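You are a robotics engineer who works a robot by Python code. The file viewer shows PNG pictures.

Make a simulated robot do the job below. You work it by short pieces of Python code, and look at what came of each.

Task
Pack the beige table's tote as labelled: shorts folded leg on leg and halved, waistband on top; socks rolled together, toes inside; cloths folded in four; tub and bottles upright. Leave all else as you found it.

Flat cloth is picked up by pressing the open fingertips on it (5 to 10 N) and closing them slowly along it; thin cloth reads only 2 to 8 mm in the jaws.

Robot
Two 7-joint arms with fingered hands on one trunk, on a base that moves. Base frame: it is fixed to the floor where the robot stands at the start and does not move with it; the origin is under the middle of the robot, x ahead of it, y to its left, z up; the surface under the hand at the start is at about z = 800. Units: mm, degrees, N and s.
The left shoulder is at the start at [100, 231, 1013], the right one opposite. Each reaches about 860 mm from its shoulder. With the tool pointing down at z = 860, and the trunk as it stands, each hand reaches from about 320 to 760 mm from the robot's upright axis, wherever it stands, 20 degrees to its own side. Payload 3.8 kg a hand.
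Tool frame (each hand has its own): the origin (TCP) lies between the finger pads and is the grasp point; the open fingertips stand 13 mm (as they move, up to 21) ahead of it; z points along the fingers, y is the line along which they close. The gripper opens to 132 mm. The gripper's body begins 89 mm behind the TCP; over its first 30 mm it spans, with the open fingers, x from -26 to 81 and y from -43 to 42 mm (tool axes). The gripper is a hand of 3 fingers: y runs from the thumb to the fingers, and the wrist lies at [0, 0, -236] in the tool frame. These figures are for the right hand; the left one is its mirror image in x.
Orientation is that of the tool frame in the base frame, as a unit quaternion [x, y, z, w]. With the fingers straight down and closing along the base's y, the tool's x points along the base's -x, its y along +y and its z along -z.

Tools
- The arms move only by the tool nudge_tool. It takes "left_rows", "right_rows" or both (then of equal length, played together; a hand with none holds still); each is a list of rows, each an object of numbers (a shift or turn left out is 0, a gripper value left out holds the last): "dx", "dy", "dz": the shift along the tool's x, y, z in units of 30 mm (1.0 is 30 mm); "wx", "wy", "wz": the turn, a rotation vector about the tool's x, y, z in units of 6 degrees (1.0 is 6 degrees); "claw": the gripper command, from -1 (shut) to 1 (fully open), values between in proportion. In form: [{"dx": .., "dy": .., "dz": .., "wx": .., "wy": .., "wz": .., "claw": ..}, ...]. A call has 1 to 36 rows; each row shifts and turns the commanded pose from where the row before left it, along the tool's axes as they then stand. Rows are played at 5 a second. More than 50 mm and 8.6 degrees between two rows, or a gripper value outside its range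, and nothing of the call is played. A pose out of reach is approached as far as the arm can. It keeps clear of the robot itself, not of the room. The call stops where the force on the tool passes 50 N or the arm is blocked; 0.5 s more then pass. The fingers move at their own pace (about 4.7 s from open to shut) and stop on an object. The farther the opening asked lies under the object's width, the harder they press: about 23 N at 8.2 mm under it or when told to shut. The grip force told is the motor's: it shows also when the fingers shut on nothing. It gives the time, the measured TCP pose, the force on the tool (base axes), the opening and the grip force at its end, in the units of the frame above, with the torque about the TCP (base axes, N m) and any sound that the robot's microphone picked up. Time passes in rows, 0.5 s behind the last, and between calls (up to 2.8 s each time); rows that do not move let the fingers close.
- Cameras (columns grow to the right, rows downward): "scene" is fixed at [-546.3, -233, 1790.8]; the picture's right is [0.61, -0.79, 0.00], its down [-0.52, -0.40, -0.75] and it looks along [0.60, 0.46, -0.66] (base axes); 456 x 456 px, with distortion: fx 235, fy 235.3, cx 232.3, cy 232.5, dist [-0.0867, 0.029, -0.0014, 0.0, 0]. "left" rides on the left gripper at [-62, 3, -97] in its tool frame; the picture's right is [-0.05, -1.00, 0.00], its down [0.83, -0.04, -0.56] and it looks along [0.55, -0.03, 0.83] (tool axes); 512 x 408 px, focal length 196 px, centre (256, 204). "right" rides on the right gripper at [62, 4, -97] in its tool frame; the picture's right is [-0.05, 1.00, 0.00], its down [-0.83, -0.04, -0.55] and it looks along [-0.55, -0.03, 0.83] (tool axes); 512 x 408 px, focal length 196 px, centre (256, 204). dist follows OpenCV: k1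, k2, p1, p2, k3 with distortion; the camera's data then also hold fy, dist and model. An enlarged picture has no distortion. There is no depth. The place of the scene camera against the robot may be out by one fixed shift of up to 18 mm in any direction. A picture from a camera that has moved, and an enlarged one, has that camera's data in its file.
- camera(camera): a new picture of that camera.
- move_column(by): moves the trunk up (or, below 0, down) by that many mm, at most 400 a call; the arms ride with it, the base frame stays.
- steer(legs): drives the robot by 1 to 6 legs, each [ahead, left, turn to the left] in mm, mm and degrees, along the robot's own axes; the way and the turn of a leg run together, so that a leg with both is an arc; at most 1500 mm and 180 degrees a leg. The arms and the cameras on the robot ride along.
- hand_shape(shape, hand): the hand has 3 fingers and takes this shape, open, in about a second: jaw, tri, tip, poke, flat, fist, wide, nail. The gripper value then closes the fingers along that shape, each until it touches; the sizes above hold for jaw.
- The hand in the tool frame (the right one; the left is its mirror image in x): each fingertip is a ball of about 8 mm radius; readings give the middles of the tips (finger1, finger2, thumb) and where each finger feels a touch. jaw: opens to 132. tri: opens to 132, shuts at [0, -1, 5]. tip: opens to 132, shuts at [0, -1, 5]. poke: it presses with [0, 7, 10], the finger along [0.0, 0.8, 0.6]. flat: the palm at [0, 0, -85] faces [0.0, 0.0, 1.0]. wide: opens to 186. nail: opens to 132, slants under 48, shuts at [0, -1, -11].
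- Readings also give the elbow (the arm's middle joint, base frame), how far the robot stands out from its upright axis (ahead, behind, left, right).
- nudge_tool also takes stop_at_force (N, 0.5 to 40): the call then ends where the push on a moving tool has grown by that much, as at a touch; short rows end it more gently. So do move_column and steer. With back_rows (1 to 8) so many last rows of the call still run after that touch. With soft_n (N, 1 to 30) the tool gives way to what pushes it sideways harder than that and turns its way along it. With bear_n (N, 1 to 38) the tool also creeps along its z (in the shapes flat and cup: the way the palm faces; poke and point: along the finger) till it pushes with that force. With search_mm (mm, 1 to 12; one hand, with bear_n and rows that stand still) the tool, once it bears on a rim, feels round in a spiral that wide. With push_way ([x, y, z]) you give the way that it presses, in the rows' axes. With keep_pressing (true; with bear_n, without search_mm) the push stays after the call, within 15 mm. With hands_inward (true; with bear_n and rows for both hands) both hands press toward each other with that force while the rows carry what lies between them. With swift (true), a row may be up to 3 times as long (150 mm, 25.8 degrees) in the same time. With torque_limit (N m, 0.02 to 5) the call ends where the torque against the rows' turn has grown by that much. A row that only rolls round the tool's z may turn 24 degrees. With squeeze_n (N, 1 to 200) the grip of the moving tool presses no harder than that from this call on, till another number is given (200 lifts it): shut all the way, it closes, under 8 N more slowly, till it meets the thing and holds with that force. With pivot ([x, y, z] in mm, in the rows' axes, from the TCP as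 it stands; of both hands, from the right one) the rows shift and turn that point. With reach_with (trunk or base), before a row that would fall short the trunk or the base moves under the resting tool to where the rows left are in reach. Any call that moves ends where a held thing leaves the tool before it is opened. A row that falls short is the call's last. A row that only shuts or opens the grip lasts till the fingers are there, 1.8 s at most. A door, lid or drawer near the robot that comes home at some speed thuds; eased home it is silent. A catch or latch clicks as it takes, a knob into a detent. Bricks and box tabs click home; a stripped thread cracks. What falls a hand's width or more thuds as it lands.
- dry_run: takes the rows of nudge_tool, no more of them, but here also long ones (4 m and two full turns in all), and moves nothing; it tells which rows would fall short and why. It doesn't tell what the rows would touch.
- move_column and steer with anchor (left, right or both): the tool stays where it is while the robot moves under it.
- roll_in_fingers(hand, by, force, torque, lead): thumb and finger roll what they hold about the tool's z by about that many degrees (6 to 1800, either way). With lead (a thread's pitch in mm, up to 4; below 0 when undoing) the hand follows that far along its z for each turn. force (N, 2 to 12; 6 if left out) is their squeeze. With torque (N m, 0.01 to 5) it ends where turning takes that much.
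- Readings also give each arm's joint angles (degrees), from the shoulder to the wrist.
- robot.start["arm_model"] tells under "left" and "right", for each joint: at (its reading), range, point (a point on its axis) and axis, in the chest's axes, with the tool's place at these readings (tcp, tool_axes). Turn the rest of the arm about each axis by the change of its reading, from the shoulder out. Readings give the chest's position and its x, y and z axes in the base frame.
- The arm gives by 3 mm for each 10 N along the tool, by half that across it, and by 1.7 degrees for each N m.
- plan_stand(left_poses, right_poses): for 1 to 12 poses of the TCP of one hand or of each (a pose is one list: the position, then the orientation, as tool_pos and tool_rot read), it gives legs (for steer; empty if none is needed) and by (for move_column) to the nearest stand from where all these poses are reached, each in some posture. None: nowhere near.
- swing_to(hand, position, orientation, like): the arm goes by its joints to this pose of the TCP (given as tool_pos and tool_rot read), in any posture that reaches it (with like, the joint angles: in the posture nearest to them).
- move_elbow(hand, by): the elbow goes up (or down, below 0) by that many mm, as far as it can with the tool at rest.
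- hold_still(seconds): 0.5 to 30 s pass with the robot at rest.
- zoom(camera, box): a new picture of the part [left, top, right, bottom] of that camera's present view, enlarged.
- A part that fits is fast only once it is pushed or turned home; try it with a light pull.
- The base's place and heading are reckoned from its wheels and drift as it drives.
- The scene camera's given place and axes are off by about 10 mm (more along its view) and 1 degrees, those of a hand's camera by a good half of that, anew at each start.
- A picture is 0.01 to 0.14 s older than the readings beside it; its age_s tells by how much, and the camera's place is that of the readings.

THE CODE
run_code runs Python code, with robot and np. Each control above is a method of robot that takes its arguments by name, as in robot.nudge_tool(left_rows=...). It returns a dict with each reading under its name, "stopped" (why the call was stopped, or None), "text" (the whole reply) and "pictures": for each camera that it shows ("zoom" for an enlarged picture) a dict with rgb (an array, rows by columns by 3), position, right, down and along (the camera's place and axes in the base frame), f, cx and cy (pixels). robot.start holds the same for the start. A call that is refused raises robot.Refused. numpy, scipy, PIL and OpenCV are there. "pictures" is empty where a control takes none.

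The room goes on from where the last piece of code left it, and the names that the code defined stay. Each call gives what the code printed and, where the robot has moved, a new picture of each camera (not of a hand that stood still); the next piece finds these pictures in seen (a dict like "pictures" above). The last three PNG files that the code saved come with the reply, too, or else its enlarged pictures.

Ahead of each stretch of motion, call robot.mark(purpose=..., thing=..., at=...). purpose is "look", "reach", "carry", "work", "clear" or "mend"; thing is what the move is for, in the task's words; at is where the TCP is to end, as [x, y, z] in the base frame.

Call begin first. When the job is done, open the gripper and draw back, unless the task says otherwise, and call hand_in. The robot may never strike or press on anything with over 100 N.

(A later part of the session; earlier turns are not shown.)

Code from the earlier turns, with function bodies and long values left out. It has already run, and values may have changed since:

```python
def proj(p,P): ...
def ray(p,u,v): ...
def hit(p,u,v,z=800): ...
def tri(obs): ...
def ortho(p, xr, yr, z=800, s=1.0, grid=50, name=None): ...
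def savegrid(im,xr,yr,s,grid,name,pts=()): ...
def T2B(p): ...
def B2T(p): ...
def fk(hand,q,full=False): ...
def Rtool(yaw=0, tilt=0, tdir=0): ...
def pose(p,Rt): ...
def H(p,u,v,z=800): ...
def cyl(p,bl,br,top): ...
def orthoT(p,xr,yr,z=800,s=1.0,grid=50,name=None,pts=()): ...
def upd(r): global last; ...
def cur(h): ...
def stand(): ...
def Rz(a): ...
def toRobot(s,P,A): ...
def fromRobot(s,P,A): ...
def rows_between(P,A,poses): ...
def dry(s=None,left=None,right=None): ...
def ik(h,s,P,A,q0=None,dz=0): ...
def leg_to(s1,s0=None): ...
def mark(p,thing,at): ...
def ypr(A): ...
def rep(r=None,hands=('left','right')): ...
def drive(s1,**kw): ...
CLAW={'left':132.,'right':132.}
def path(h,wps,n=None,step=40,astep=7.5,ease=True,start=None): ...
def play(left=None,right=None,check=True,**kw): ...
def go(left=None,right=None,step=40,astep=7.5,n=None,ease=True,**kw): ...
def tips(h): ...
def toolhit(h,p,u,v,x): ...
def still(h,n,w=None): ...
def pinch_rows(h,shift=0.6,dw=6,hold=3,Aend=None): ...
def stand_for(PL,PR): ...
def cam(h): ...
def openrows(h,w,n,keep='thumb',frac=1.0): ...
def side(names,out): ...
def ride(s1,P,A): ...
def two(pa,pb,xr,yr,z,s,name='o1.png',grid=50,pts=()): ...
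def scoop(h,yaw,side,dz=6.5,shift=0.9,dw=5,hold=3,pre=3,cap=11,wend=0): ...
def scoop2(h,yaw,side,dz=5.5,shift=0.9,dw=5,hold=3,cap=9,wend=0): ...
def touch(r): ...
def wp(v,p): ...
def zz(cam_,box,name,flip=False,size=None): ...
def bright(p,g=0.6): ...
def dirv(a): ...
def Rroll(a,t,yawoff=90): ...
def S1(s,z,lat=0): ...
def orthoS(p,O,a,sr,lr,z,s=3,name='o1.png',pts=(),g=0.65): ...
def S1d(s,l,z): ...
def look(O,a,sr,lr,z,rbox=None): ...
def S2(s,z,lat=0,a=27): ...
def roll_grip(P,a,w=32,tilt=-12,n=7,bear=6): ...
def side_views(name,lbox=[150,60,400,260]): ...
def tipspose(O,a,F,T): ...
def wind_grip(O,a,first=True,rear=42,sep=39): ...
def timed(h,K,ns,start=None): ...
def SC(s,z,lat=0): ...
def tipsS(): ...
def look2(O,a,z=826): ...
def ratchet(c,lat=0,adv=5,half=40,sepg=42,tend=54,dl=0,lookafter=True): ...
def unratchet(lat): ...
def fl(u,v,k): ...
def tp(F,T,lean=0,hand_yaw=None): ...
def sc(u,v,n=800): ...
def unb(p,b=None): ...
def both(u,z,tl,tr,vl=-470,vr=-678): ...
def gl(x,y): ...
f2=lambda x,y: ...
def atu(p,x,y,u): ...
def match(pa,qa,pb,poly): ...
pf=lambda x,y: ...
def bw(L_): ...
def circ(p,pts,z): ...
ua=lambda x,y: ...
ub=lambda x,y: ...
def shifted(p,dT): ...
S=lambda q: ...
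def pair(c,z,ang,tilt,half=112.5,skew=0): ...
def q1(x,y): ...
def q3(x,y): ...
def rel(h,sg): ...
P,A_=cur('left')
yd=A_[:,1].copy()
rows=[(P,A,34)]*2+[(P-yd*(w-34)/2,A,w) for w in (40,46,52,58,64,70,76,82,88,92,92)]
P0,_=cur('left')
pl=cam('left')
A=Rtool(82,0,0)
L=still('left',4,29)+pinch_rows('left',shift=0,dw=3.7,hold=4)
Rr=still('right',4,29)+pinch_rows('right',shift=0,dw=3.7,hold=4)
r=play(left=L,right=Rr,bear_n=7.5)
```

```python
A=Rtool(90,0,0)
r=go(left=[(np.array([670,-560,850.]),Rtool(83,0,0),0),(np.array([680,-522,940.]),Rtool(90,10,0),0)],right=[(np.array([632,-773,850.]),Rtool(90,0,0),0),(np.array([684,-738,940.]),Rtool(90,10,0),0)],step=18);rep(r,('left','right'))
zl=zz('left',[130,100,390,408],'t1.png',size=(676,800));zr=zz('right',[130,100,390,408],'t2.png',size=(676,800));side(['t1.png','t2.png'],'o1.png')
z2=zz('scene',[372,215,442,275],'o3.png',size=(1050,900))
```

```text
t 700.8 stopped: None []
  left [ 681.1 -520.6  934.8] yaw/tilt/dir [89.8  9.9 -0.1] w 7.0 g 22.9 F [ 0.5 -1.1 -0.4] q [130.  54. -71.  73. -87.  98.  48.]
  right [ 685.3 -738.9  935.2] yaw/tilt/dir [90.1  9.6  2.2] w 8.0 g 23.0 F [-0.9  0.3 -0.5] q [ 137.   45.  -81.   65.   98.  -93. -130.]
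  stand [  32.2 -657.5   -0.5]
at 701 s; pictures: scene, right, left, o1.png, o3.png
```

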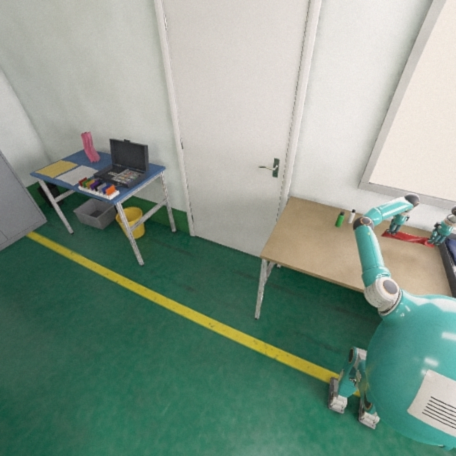

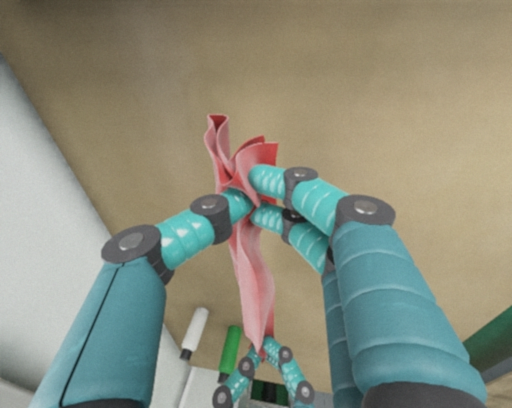

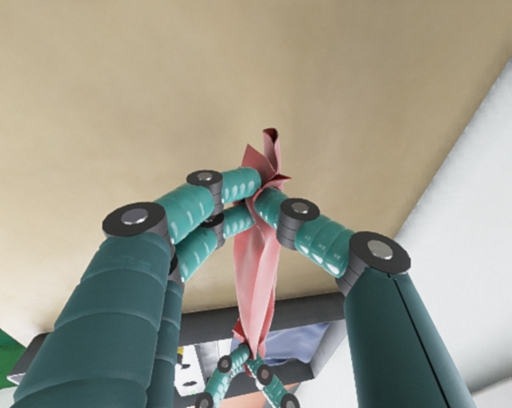

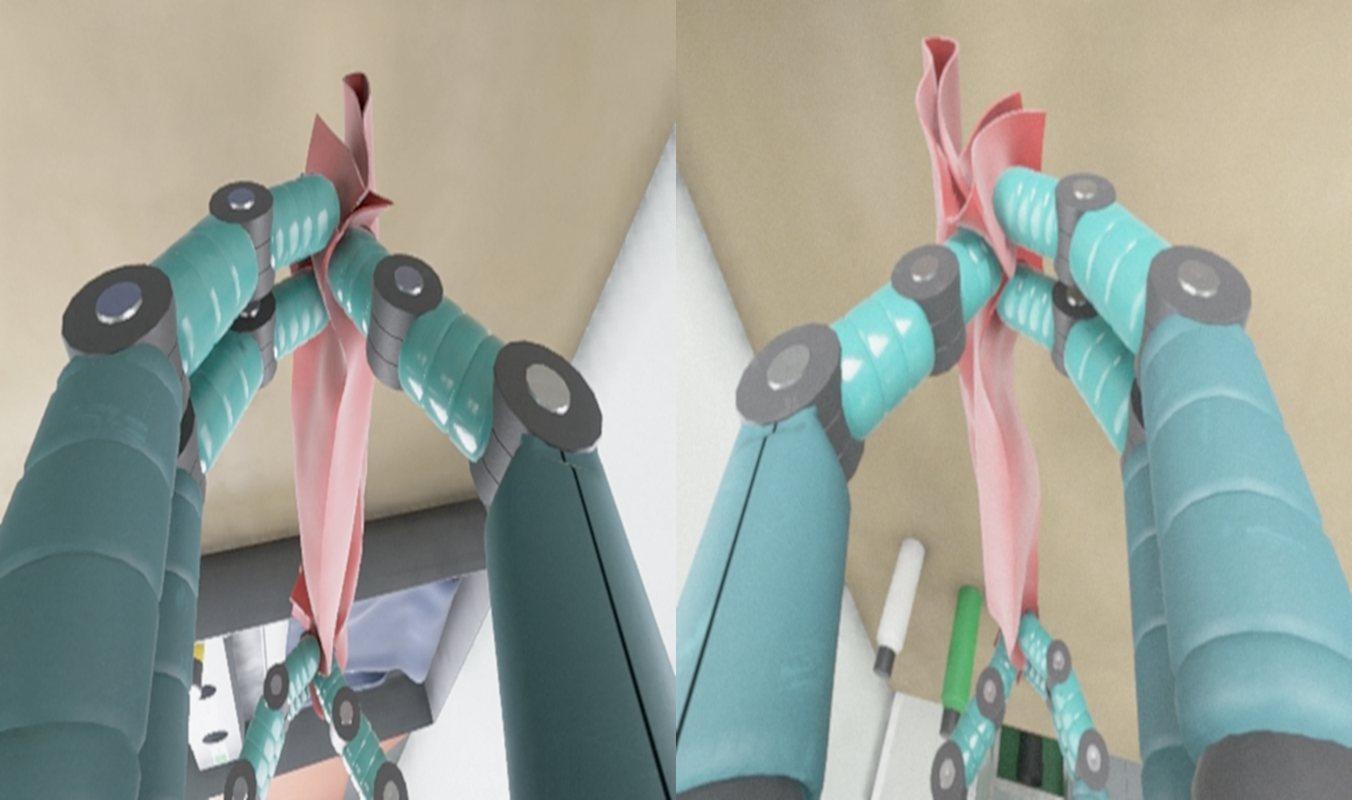

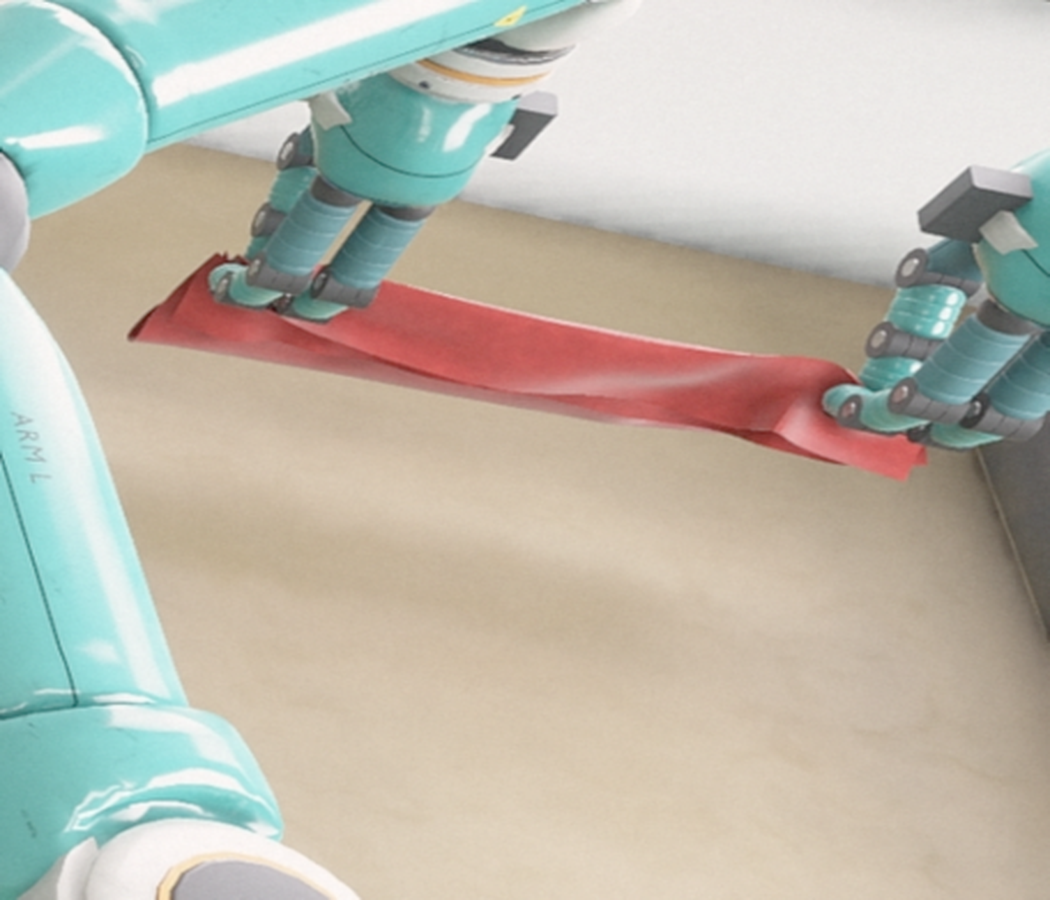

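```python
vl,vr=-521,-738
def bw2(L_): return dict(left=[(np.array([u,vl,z]),Rtool(90,t,0),0) for u,z,t in L_],right=[(np.array([u+4,vr,z]),Rtool(90,t,0),0) for u,z,t in L_])
r=go(**bw2([(676,892,8),(645,866,2),(605,852,-6),(582,847,-12)]),step=15,astep=4)
r=go(**bw2([(590,830,-10),(596,821,0.5)]),step=8,astep=4);rep(r,('left','right'))
zl=zz('left',[150,100,490,370],'o2.png',size=(1000,800))
zr=zz('right',[50,100,390,370],'o1.png',size=(1000,800))
z2=zz('scene',[372,232,442,287],'o3.png',size=(1050,825))
```

```text
t 705.6 stopped: None []
  left [ 595.6 -520.7  821.4] yaw/tilt/dir [90.   0.8 -6.1] w 7.0 g 23.2 F [ 1.  -1.3  0.7] q [119.  61. -73.  94. -84.  92.  61.]
  right [ 599.8 -737.5  821.5] yaw/tilt/dir [90.   0.4 20.4] w 8.0 g 23.4 F [-1.   0.4  0.4] q [ 128.   51.  -83.   87.  101.  -87. -117.]
  stand [  32.2 -657.4   -0.5]
at 706 s; pictures: scene, right, left, o2.png, o1.png, o3.png
```

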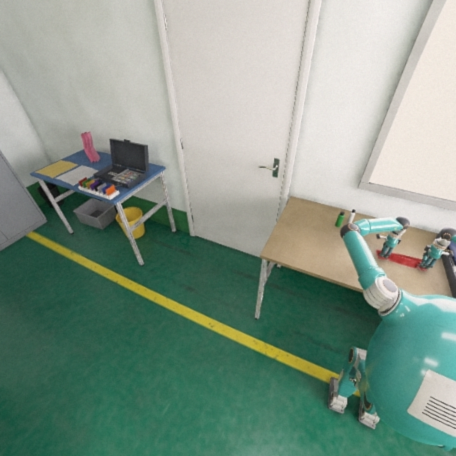

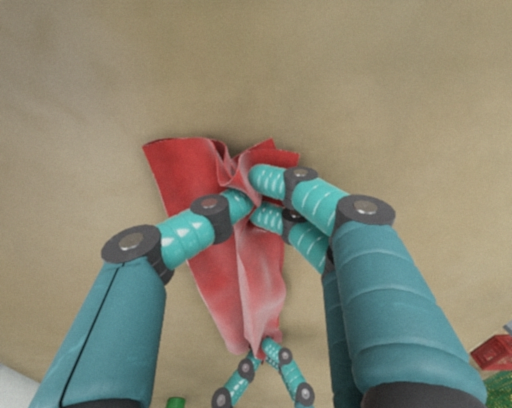

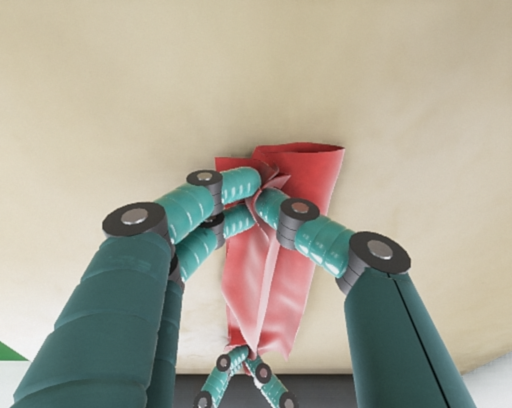

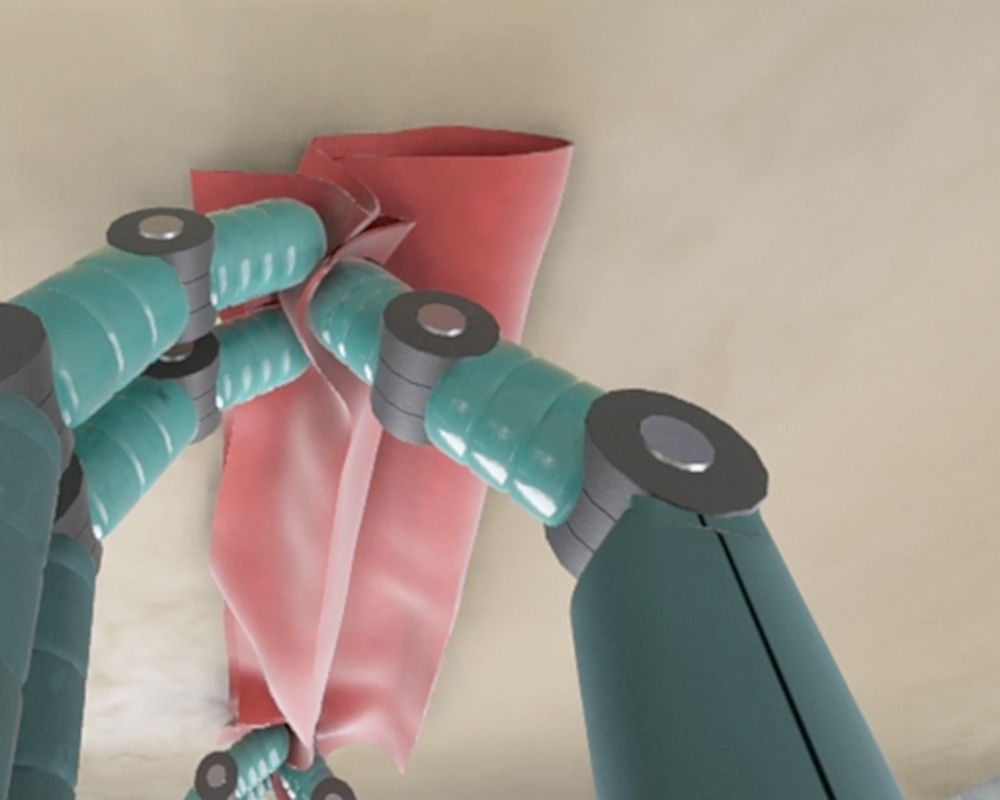

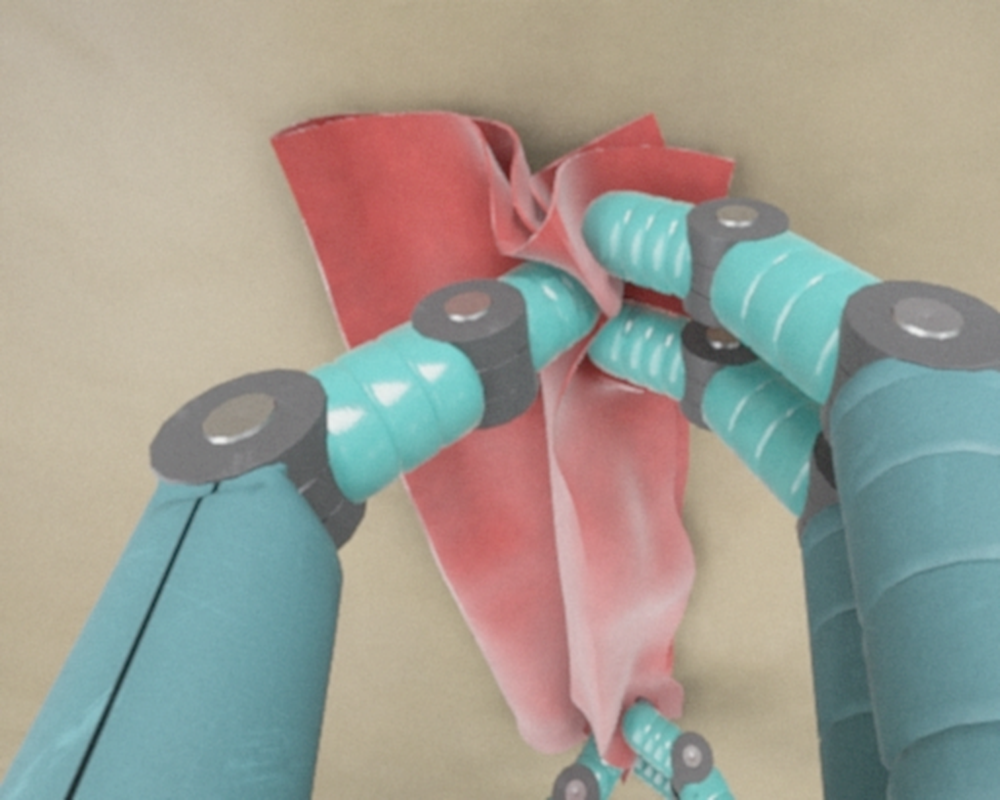

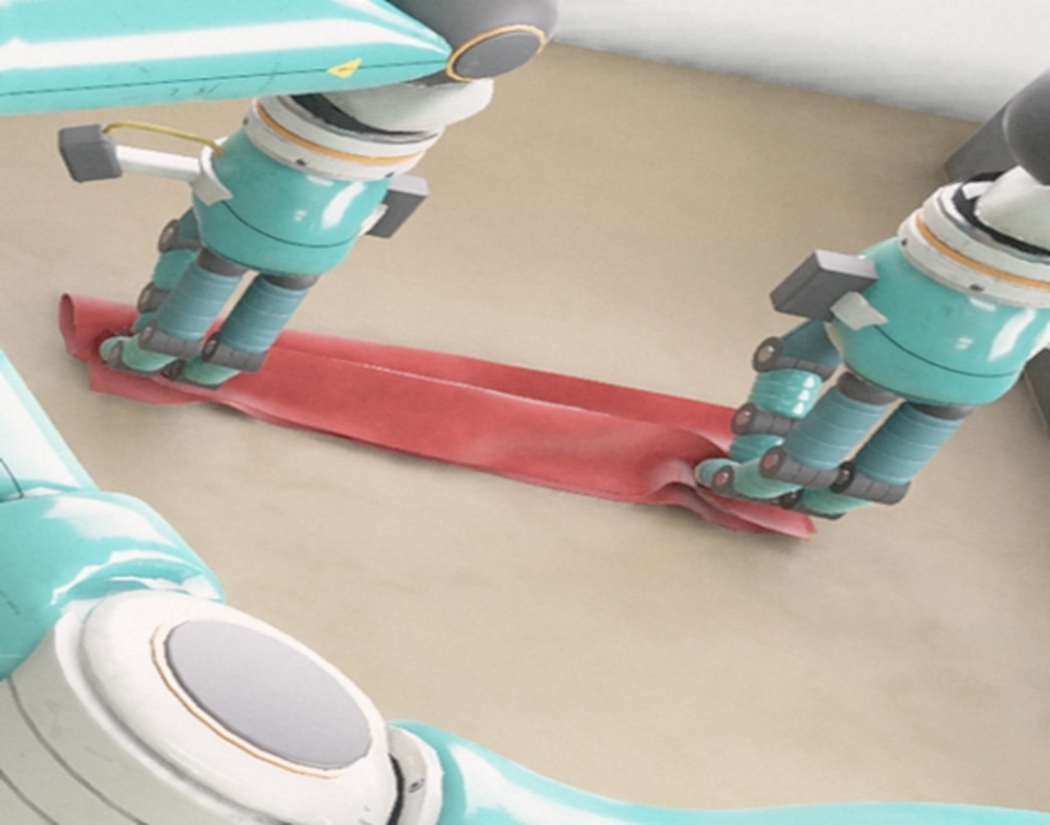

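```python
def spread(h,ws,k=1.0,tilt=1.0,w0=0):
    P,_=cur(h);A=Rtool(90,tilt,0)
    return [(P,A,w0)]*3+[(P+np.array([-k*(w-w0)/2,0,0]),A,w) for w in ws]
ws=(6,12,18,24,30,36,42,48,54,54)
r=play(left=spread('left',ws),right=spread('right',ws),bear_n=3.5);rep(r,('left','right'))
zl=zz('left',[130,100,470,370],'o2.png',size=(1000,800))
zr=zz('right',[50,100,390,370],'o1.png',size=(1000,800))
z2=zz('scene',[372,232,442,287],'o3.png',size=(1050,825));print(tips('left'),tips('right'))
```

```text
t 708.5 stopped: None []
  left [ 568.6 -520.9  821.5] yaw/tilt/dir [90.1  0.6 -6.1] w 53.6 g 0.0 F [ 0.7 -0.4 -0.5] q [118.  63. -72. 101. -84.  92.  66.]
  right [ 573.3 -737.8  821.5] yaw/tilt/dir [90.   1.1 -6.1] w 53.2 g 0.0 F [-0.5 -0.4 -0.5] q [ 127.   53.  -82.   95.  100.  -87. -111.]
  stand [  32.1 -657.4   -0.5]
[array([ 533.2, -508.3,  816.6]), array([ 533.7, -533.1,  817. ]), array([ 604.5, -520.9,  818.1])] [array([ 540.1, -749.7,  815.7]), array([ 537.9, -726.2,  816.2]), array([ 609.2, -737.9,  818.1])]
at 708 s; pictures: scene, right, left, o2.png, o1.png, o3.png
```

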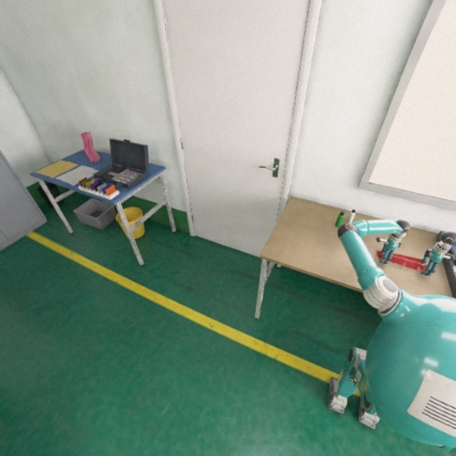

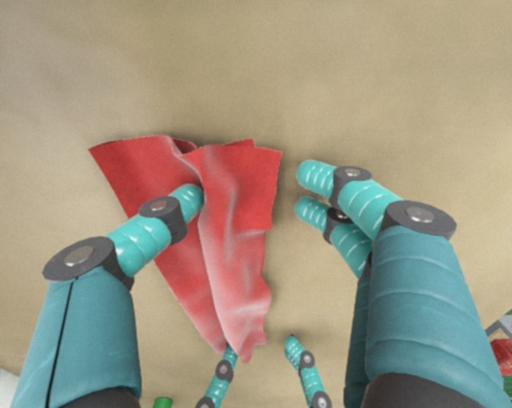

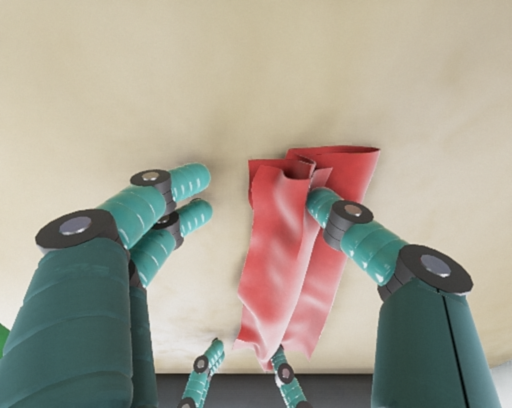

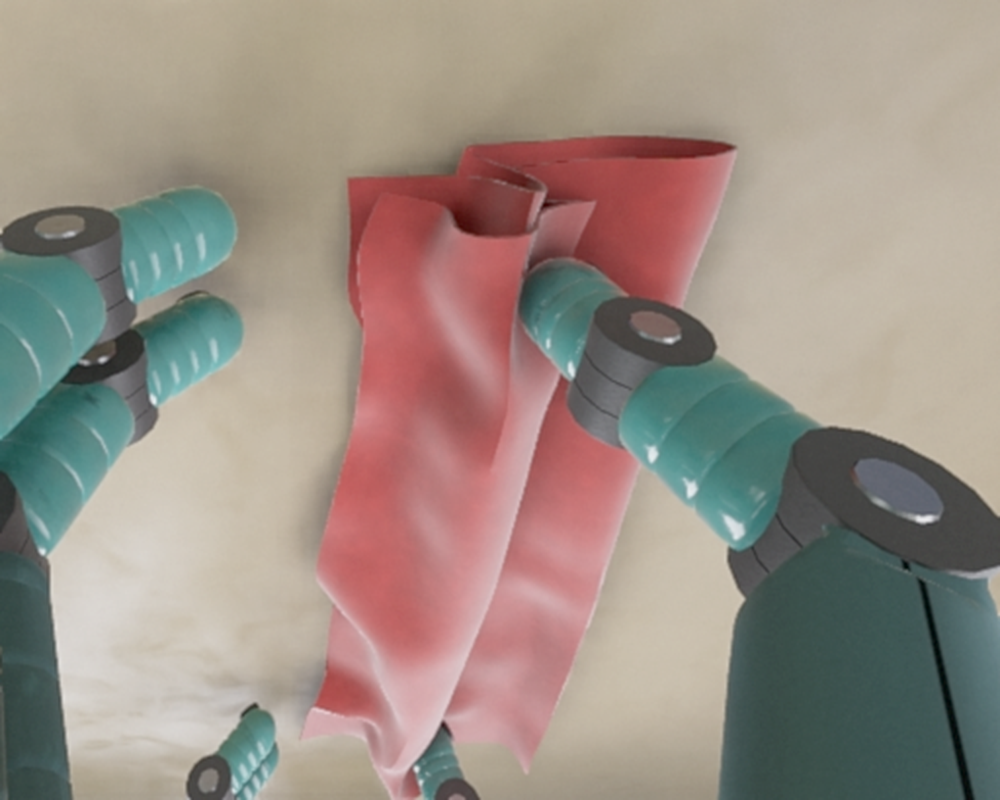

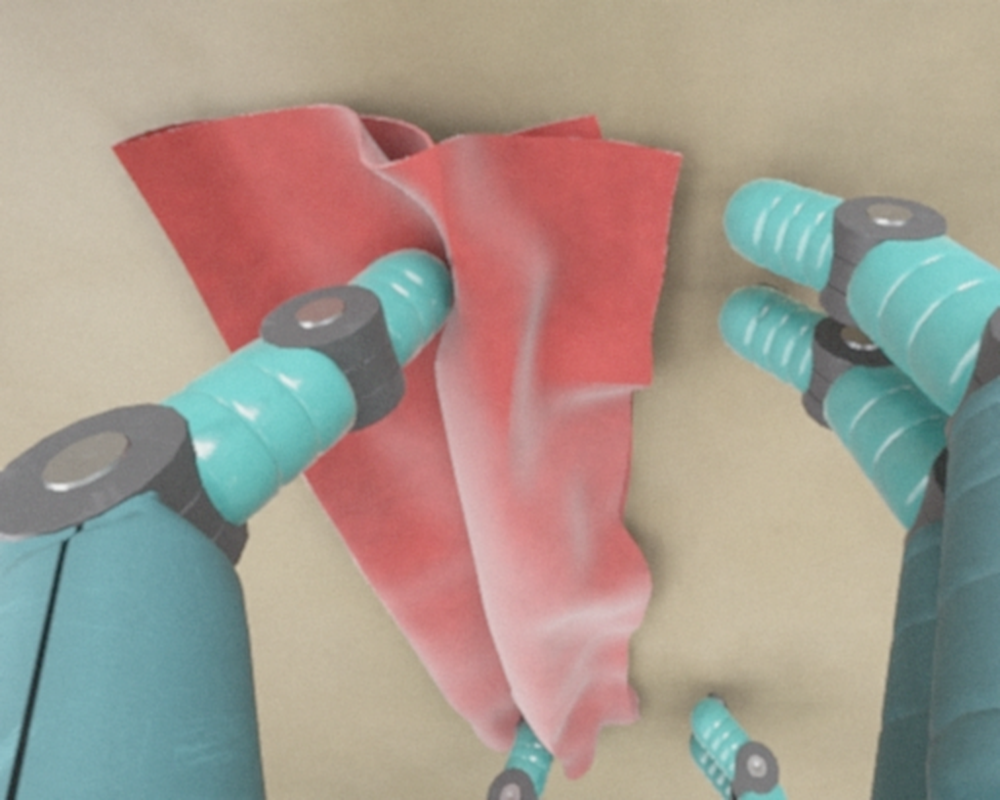

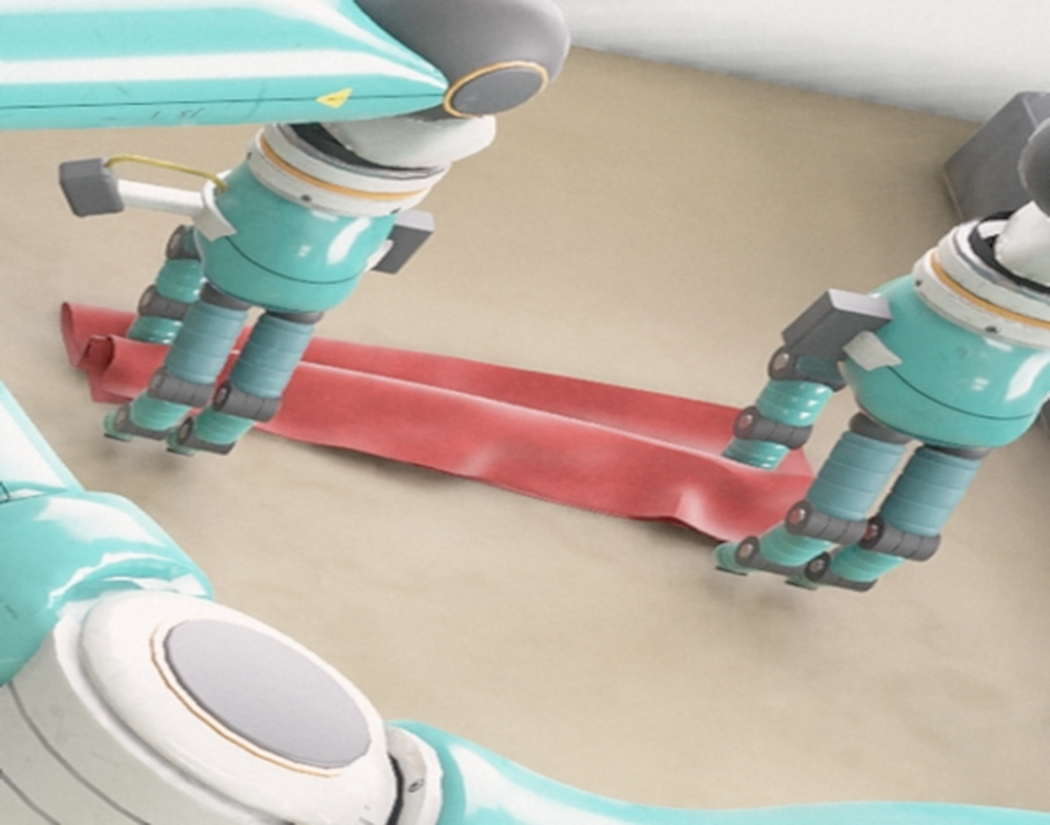

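```python
pl=cam('left');pr=cam('right')
orthoT(pl,(520,700),(-640,-470),z=807,s=4,grid=10,name='t1.png');orthoT(pr,(520,700),(-790,-620),z=807,s=4,grid=10,name='t2.png');side(['t1.png','t2.png'],'o1.png')
```

```text
at 708 s; pictures: o1.png
```

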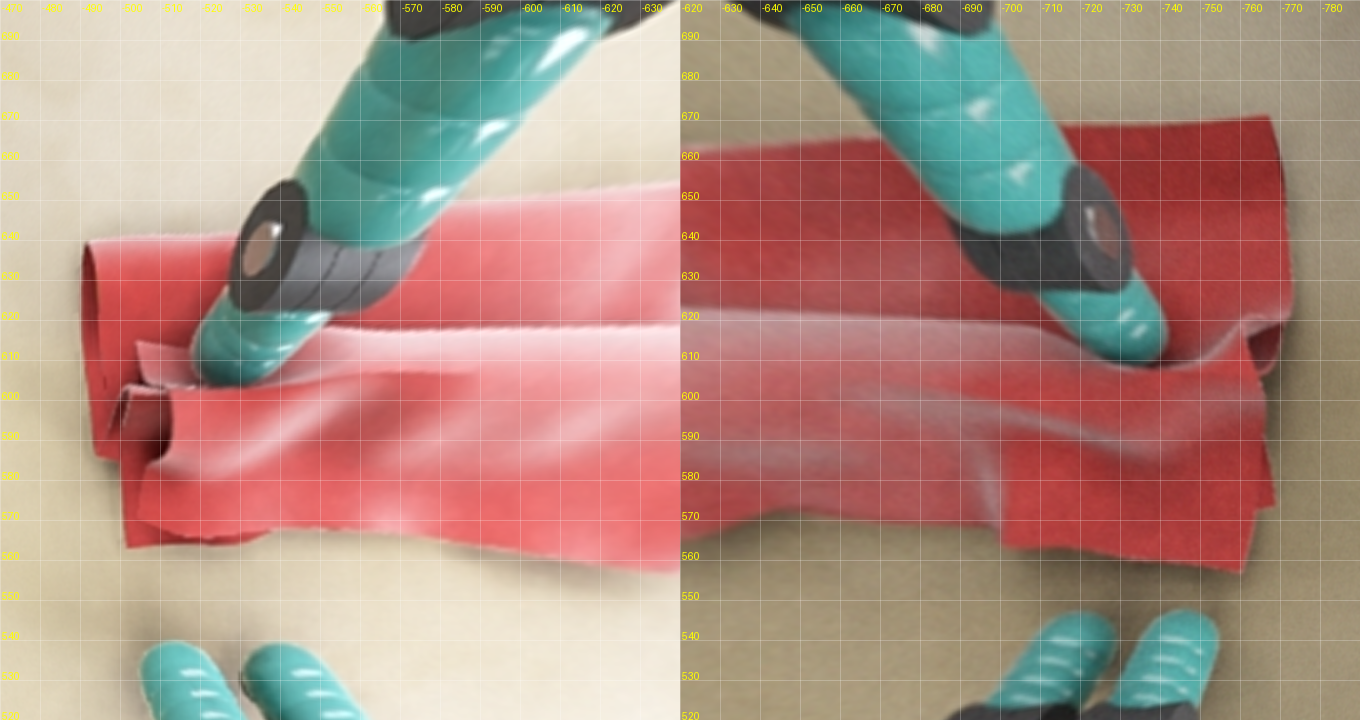

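```python
A=Rtool(92,0.5,0)
L=timed('left',[(np.array([575,-522,834.]),A,50),(np.array([603,-525,834.]),A,35),(np.array([603,-525,820.]),A,35)],[2,3,3])
Rr=timed('right',[(np.array([581,-738,834.]),A,52),(np.array([615,-738,834.]),A,49),(np.array([615,-738,820.]),A,49)],[2,3,3])
r=play(left=L,right=Rr)
def spread(h,w0,w1,n):
    P,_=cur(h)
    return [(P,A,w0)]*5+[(P+np.array([-(w-w0)/2,0,0]),A,w) for w in list(np.linspace(w0,w1,n+1)[1:])+[w1]]
r=play(left=spread('left',35,103,12),right=spread('right',49,97,12),bear_n=4);rep(r,('left','right'))
zl=zz('left',[90,100,470,400],'o2.png',size=(1000,800))
zr=zz('right',[50,100,430,400],'o1.png',size=(1000,800))
z2=zz('scene',[372,232,442,287],'o3.png',size=(1050,825));print(tips('left'),tips('right'))
```

```text
t 714.7 stopped: None []
  left [ 570.1 -525.2  816.3] yaw/tilt/dir [ 91.9   0.4 -31.8] w 106.2 g 0.2 F [ 0.5 -0.3  4.6] q [118.  62. -72. 100. -84.  92.  67.]
  right [ 590.3 -737.1  815.2] yaw/tilt/dir [91.8  0.   0. ] w 100.8 g 0.1 F [-0.8  0.1  3.2] q [ 125.   51.  -81.   89.   99.  -88. -116.]
  stand [  32.1 -657.4   -0.5]
[array([ 506.8, -515.7,  810.9]), array([ 508.4, -539.5,  810.5]), array([ 631. , -523.4,  813.2])] [array([ 530.8, -750.6,  810.7]), array([ 531.4, -726. ,  810.4]), array([ 647.5, -736.2,  811.4])]
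at 715 s; pictures: scene, right, left, o2.png, o1.png, o3.png
```

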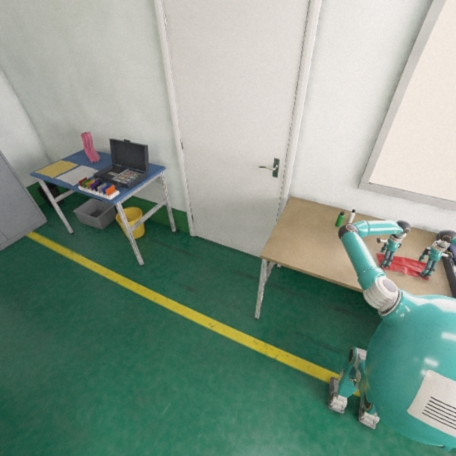

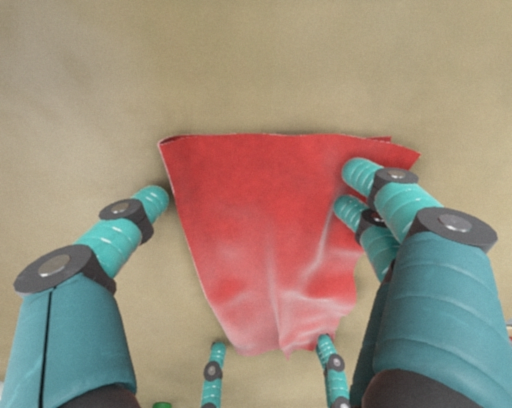

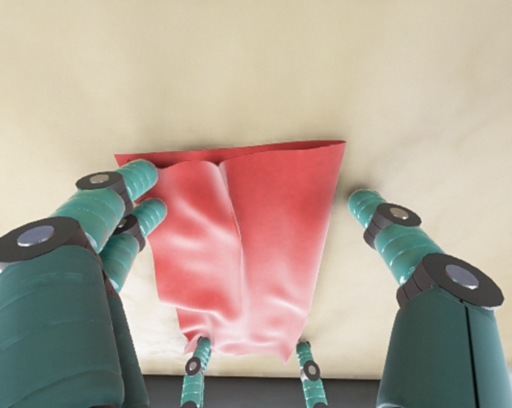

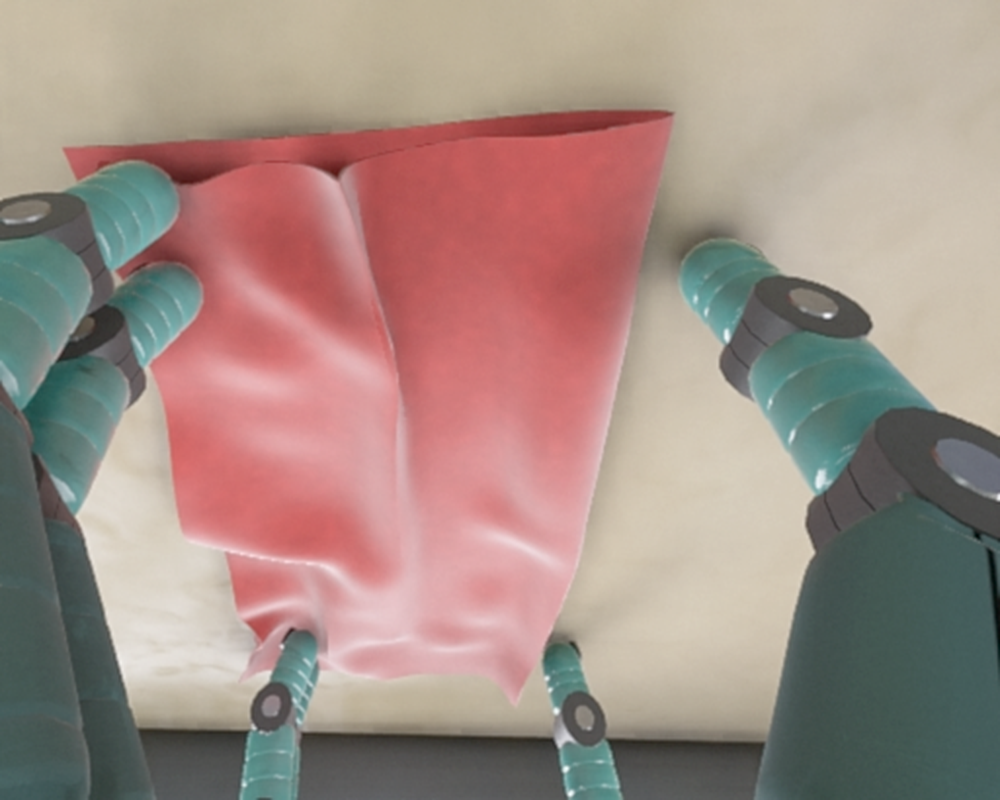

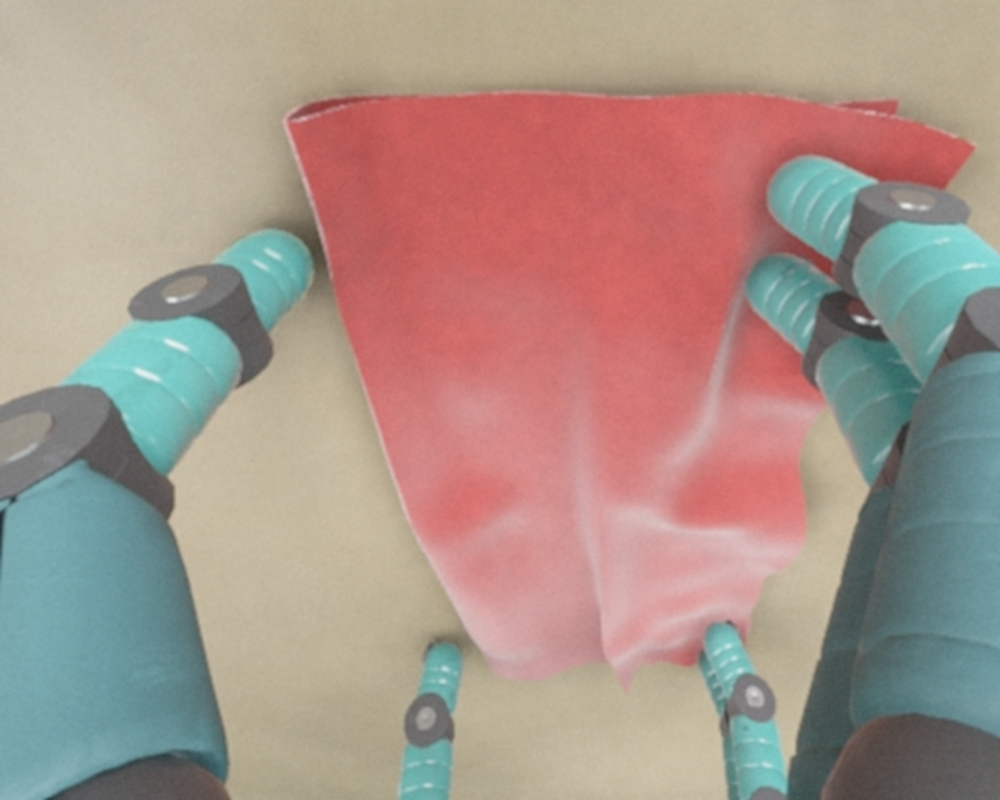

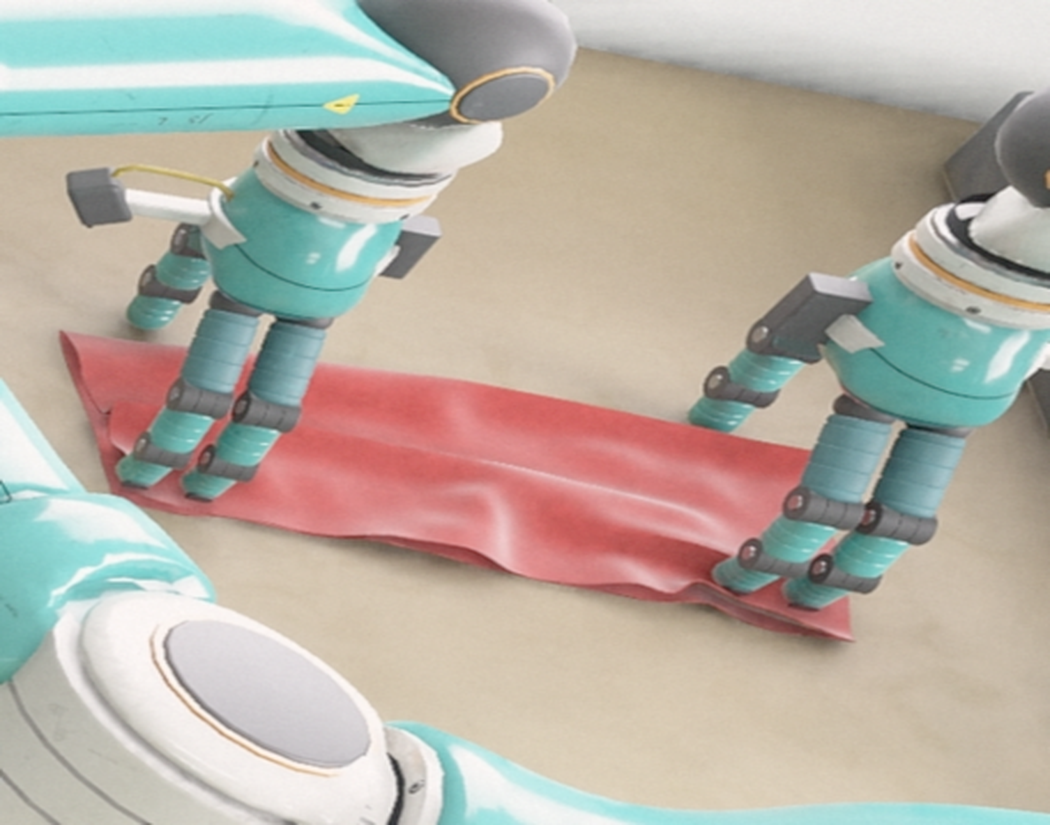

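```python
Pl,Al=cur('left');Pr,Ar=cur('right')
mark('reach','red cloth',[570,-632,868])
r=go(left=[(Pl+[0,0,30],Al,104),(np.array([572,-480,910.]),Rtool(96,0,0),88),(np.array([575,-435,950.]),Rtool(100,0,0),70)],
     right=[(Pr+[0,0,30],Ar,98),(np.array([580,-690,885.]),Rtool(50,0,0),66),(np.array([570,-632,880.]),Rtool(4,0,0),42)],step=30)
rep(r,('left','right'))
pr=cam('right');pl=cam('left')
z=zz('scene',[368,232,448,292],'o3.png',size=(1040,780))
orthoT(z,(470,700),(-810,-460),z=807,s=2.5,grid=20,name='o2.png');orthoT(pr,(470,700),(-810,-460),z=807,s=2.5,grid=20,name='o1.png')
```

```text
t 718.1 stopped: None []
  left [ 574.  -434.8  948.4] yaw/tilt/dir [99.8  0.7 -7.6] w 70.4 g 0.1 F [ 0.8 -0.3 -0.8] q [126.  74. -65.  94. -75. 106.  63.]
  right [ 569.6 -632.   878.6] yaw/tilt/dir [  4.    0.5 -18.2] w 40.4 g 0.1 F [-0.7 -0.3 -0.5] q [138.  37. -85.  79. 108. -90. -23.]
  stand [  32.1 -657.4   -0.5]
at 718 s; pictures: scene, right, left, o3.png, o2.png, o1.png
```

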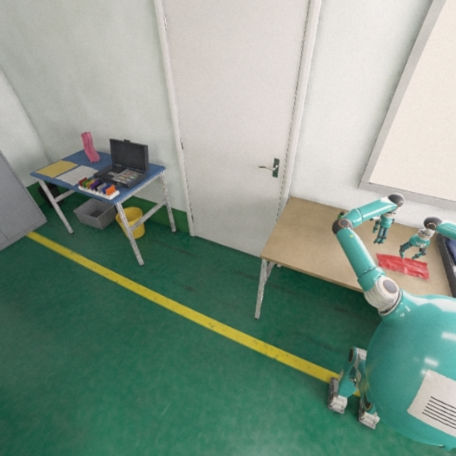

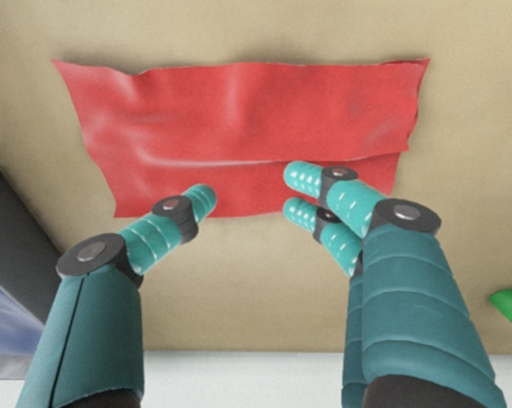

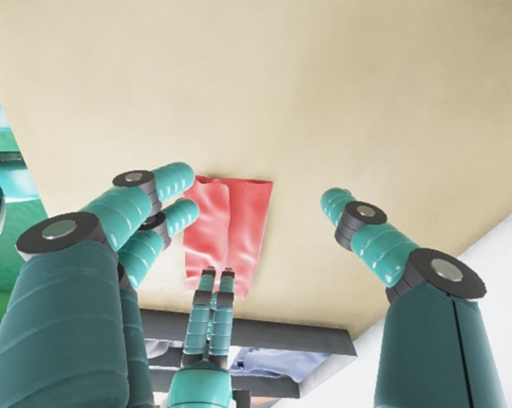

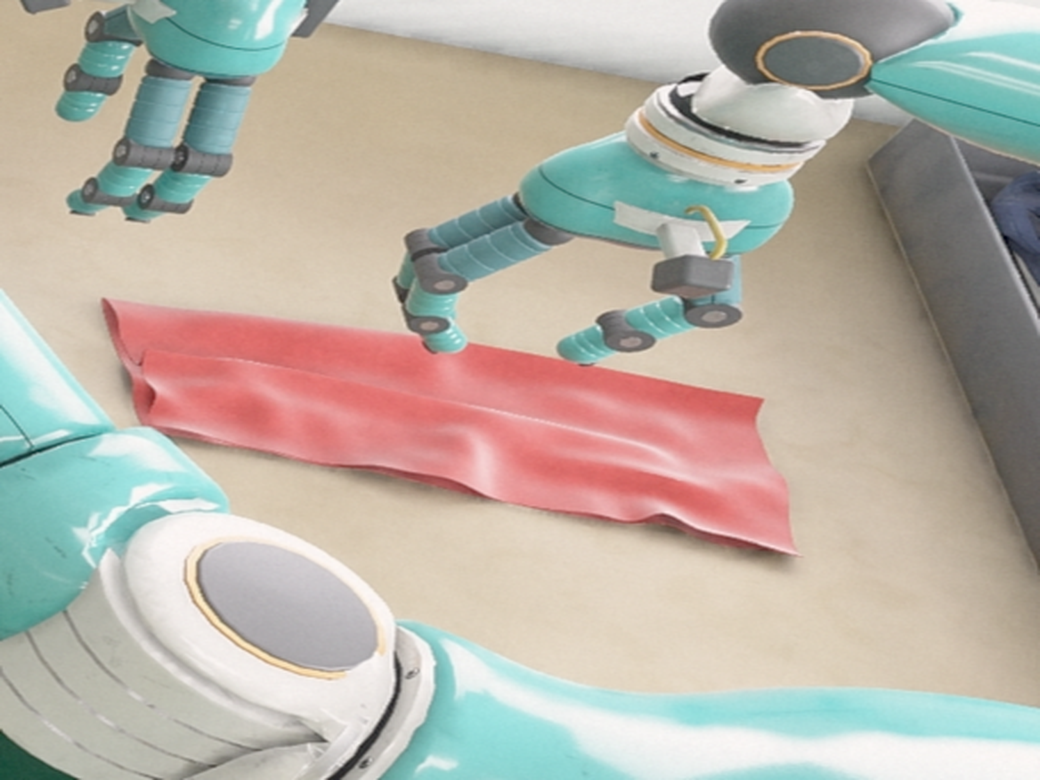

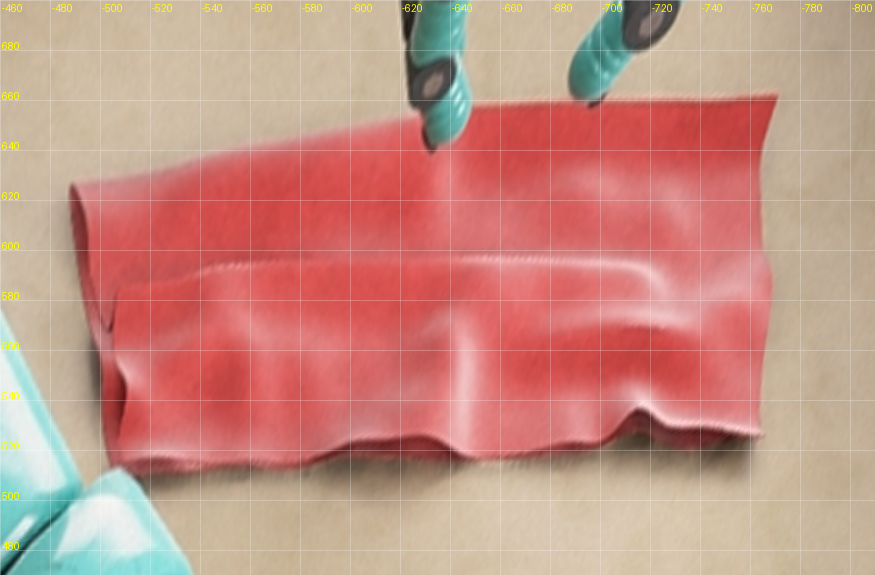

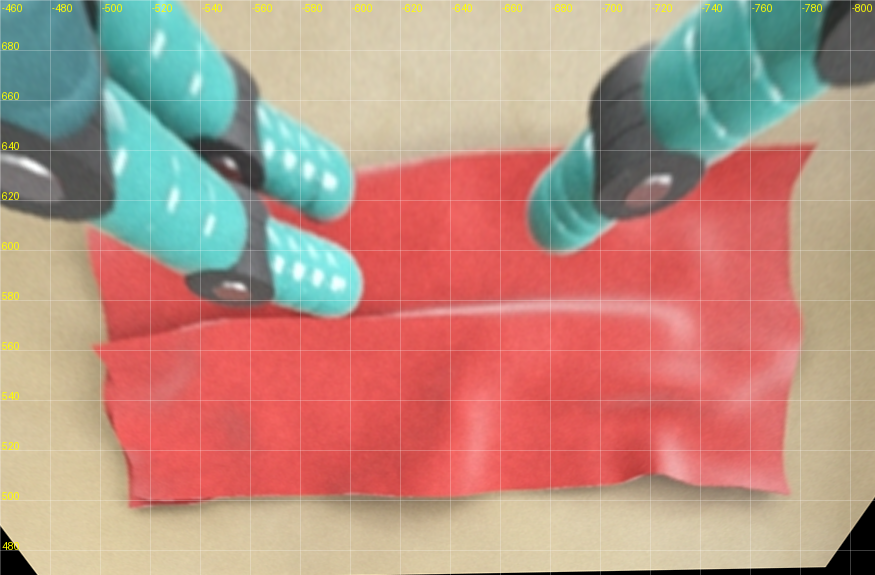

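```python
P=np.array([568,-642,821.]);A=Rtool(4,0,0)
mark('reach','red cloth',P)
r=go(right=[(P+[0,0,14],A,42),(P,A,42)],step=18)
mark('work','red cloth',P)
r=play(right=still('right',4,42)+pinch_rows('right',shift=0,dw=4.5,hold=4),bear_n=7.5);rep(r,('right',))
r=go(right=[(np.array([568,-642,850.]),A,0),(np.array([566,-642,990.]),A,0)],step=20);rep(r,('right',))
pl=cam('left')
z=zz('scene',[378,205,448,285],'o3.png',size=(840,960))
zl=zz('left',[130,250,330,408],'o2.png',size=(1000,800))
zr=zz('right',[150,40,370,260],'o1.png',size=(900,900))
```

```text
t 725.5 stopped: None []
  right [ 568.6 -642.1  814. ] yaw/tilt/dir [ 4.3  0.7 55. ] w 7.0 g 22.8 F [-1.1  0.   7.7] q [132.  38. -87.  84. 103. -83. -22.]
  stand [  32.1 -657.4   -0.5]
t 728.1 stopped: None []
  right [ 565.9 -641.5  986. ] yaw/tilt/dir [   3.7    0.8 -120.9] w 5.2 g 22.7 F [-0.7 -0.2 -0.8] q [ 146.   37.  -81.   70.  114. -101.  -27.]
  stand [  32.2 -657.5   -0.5]
at 729 s; pictures: scene, right, o3.png, o2.png, o1.png
```

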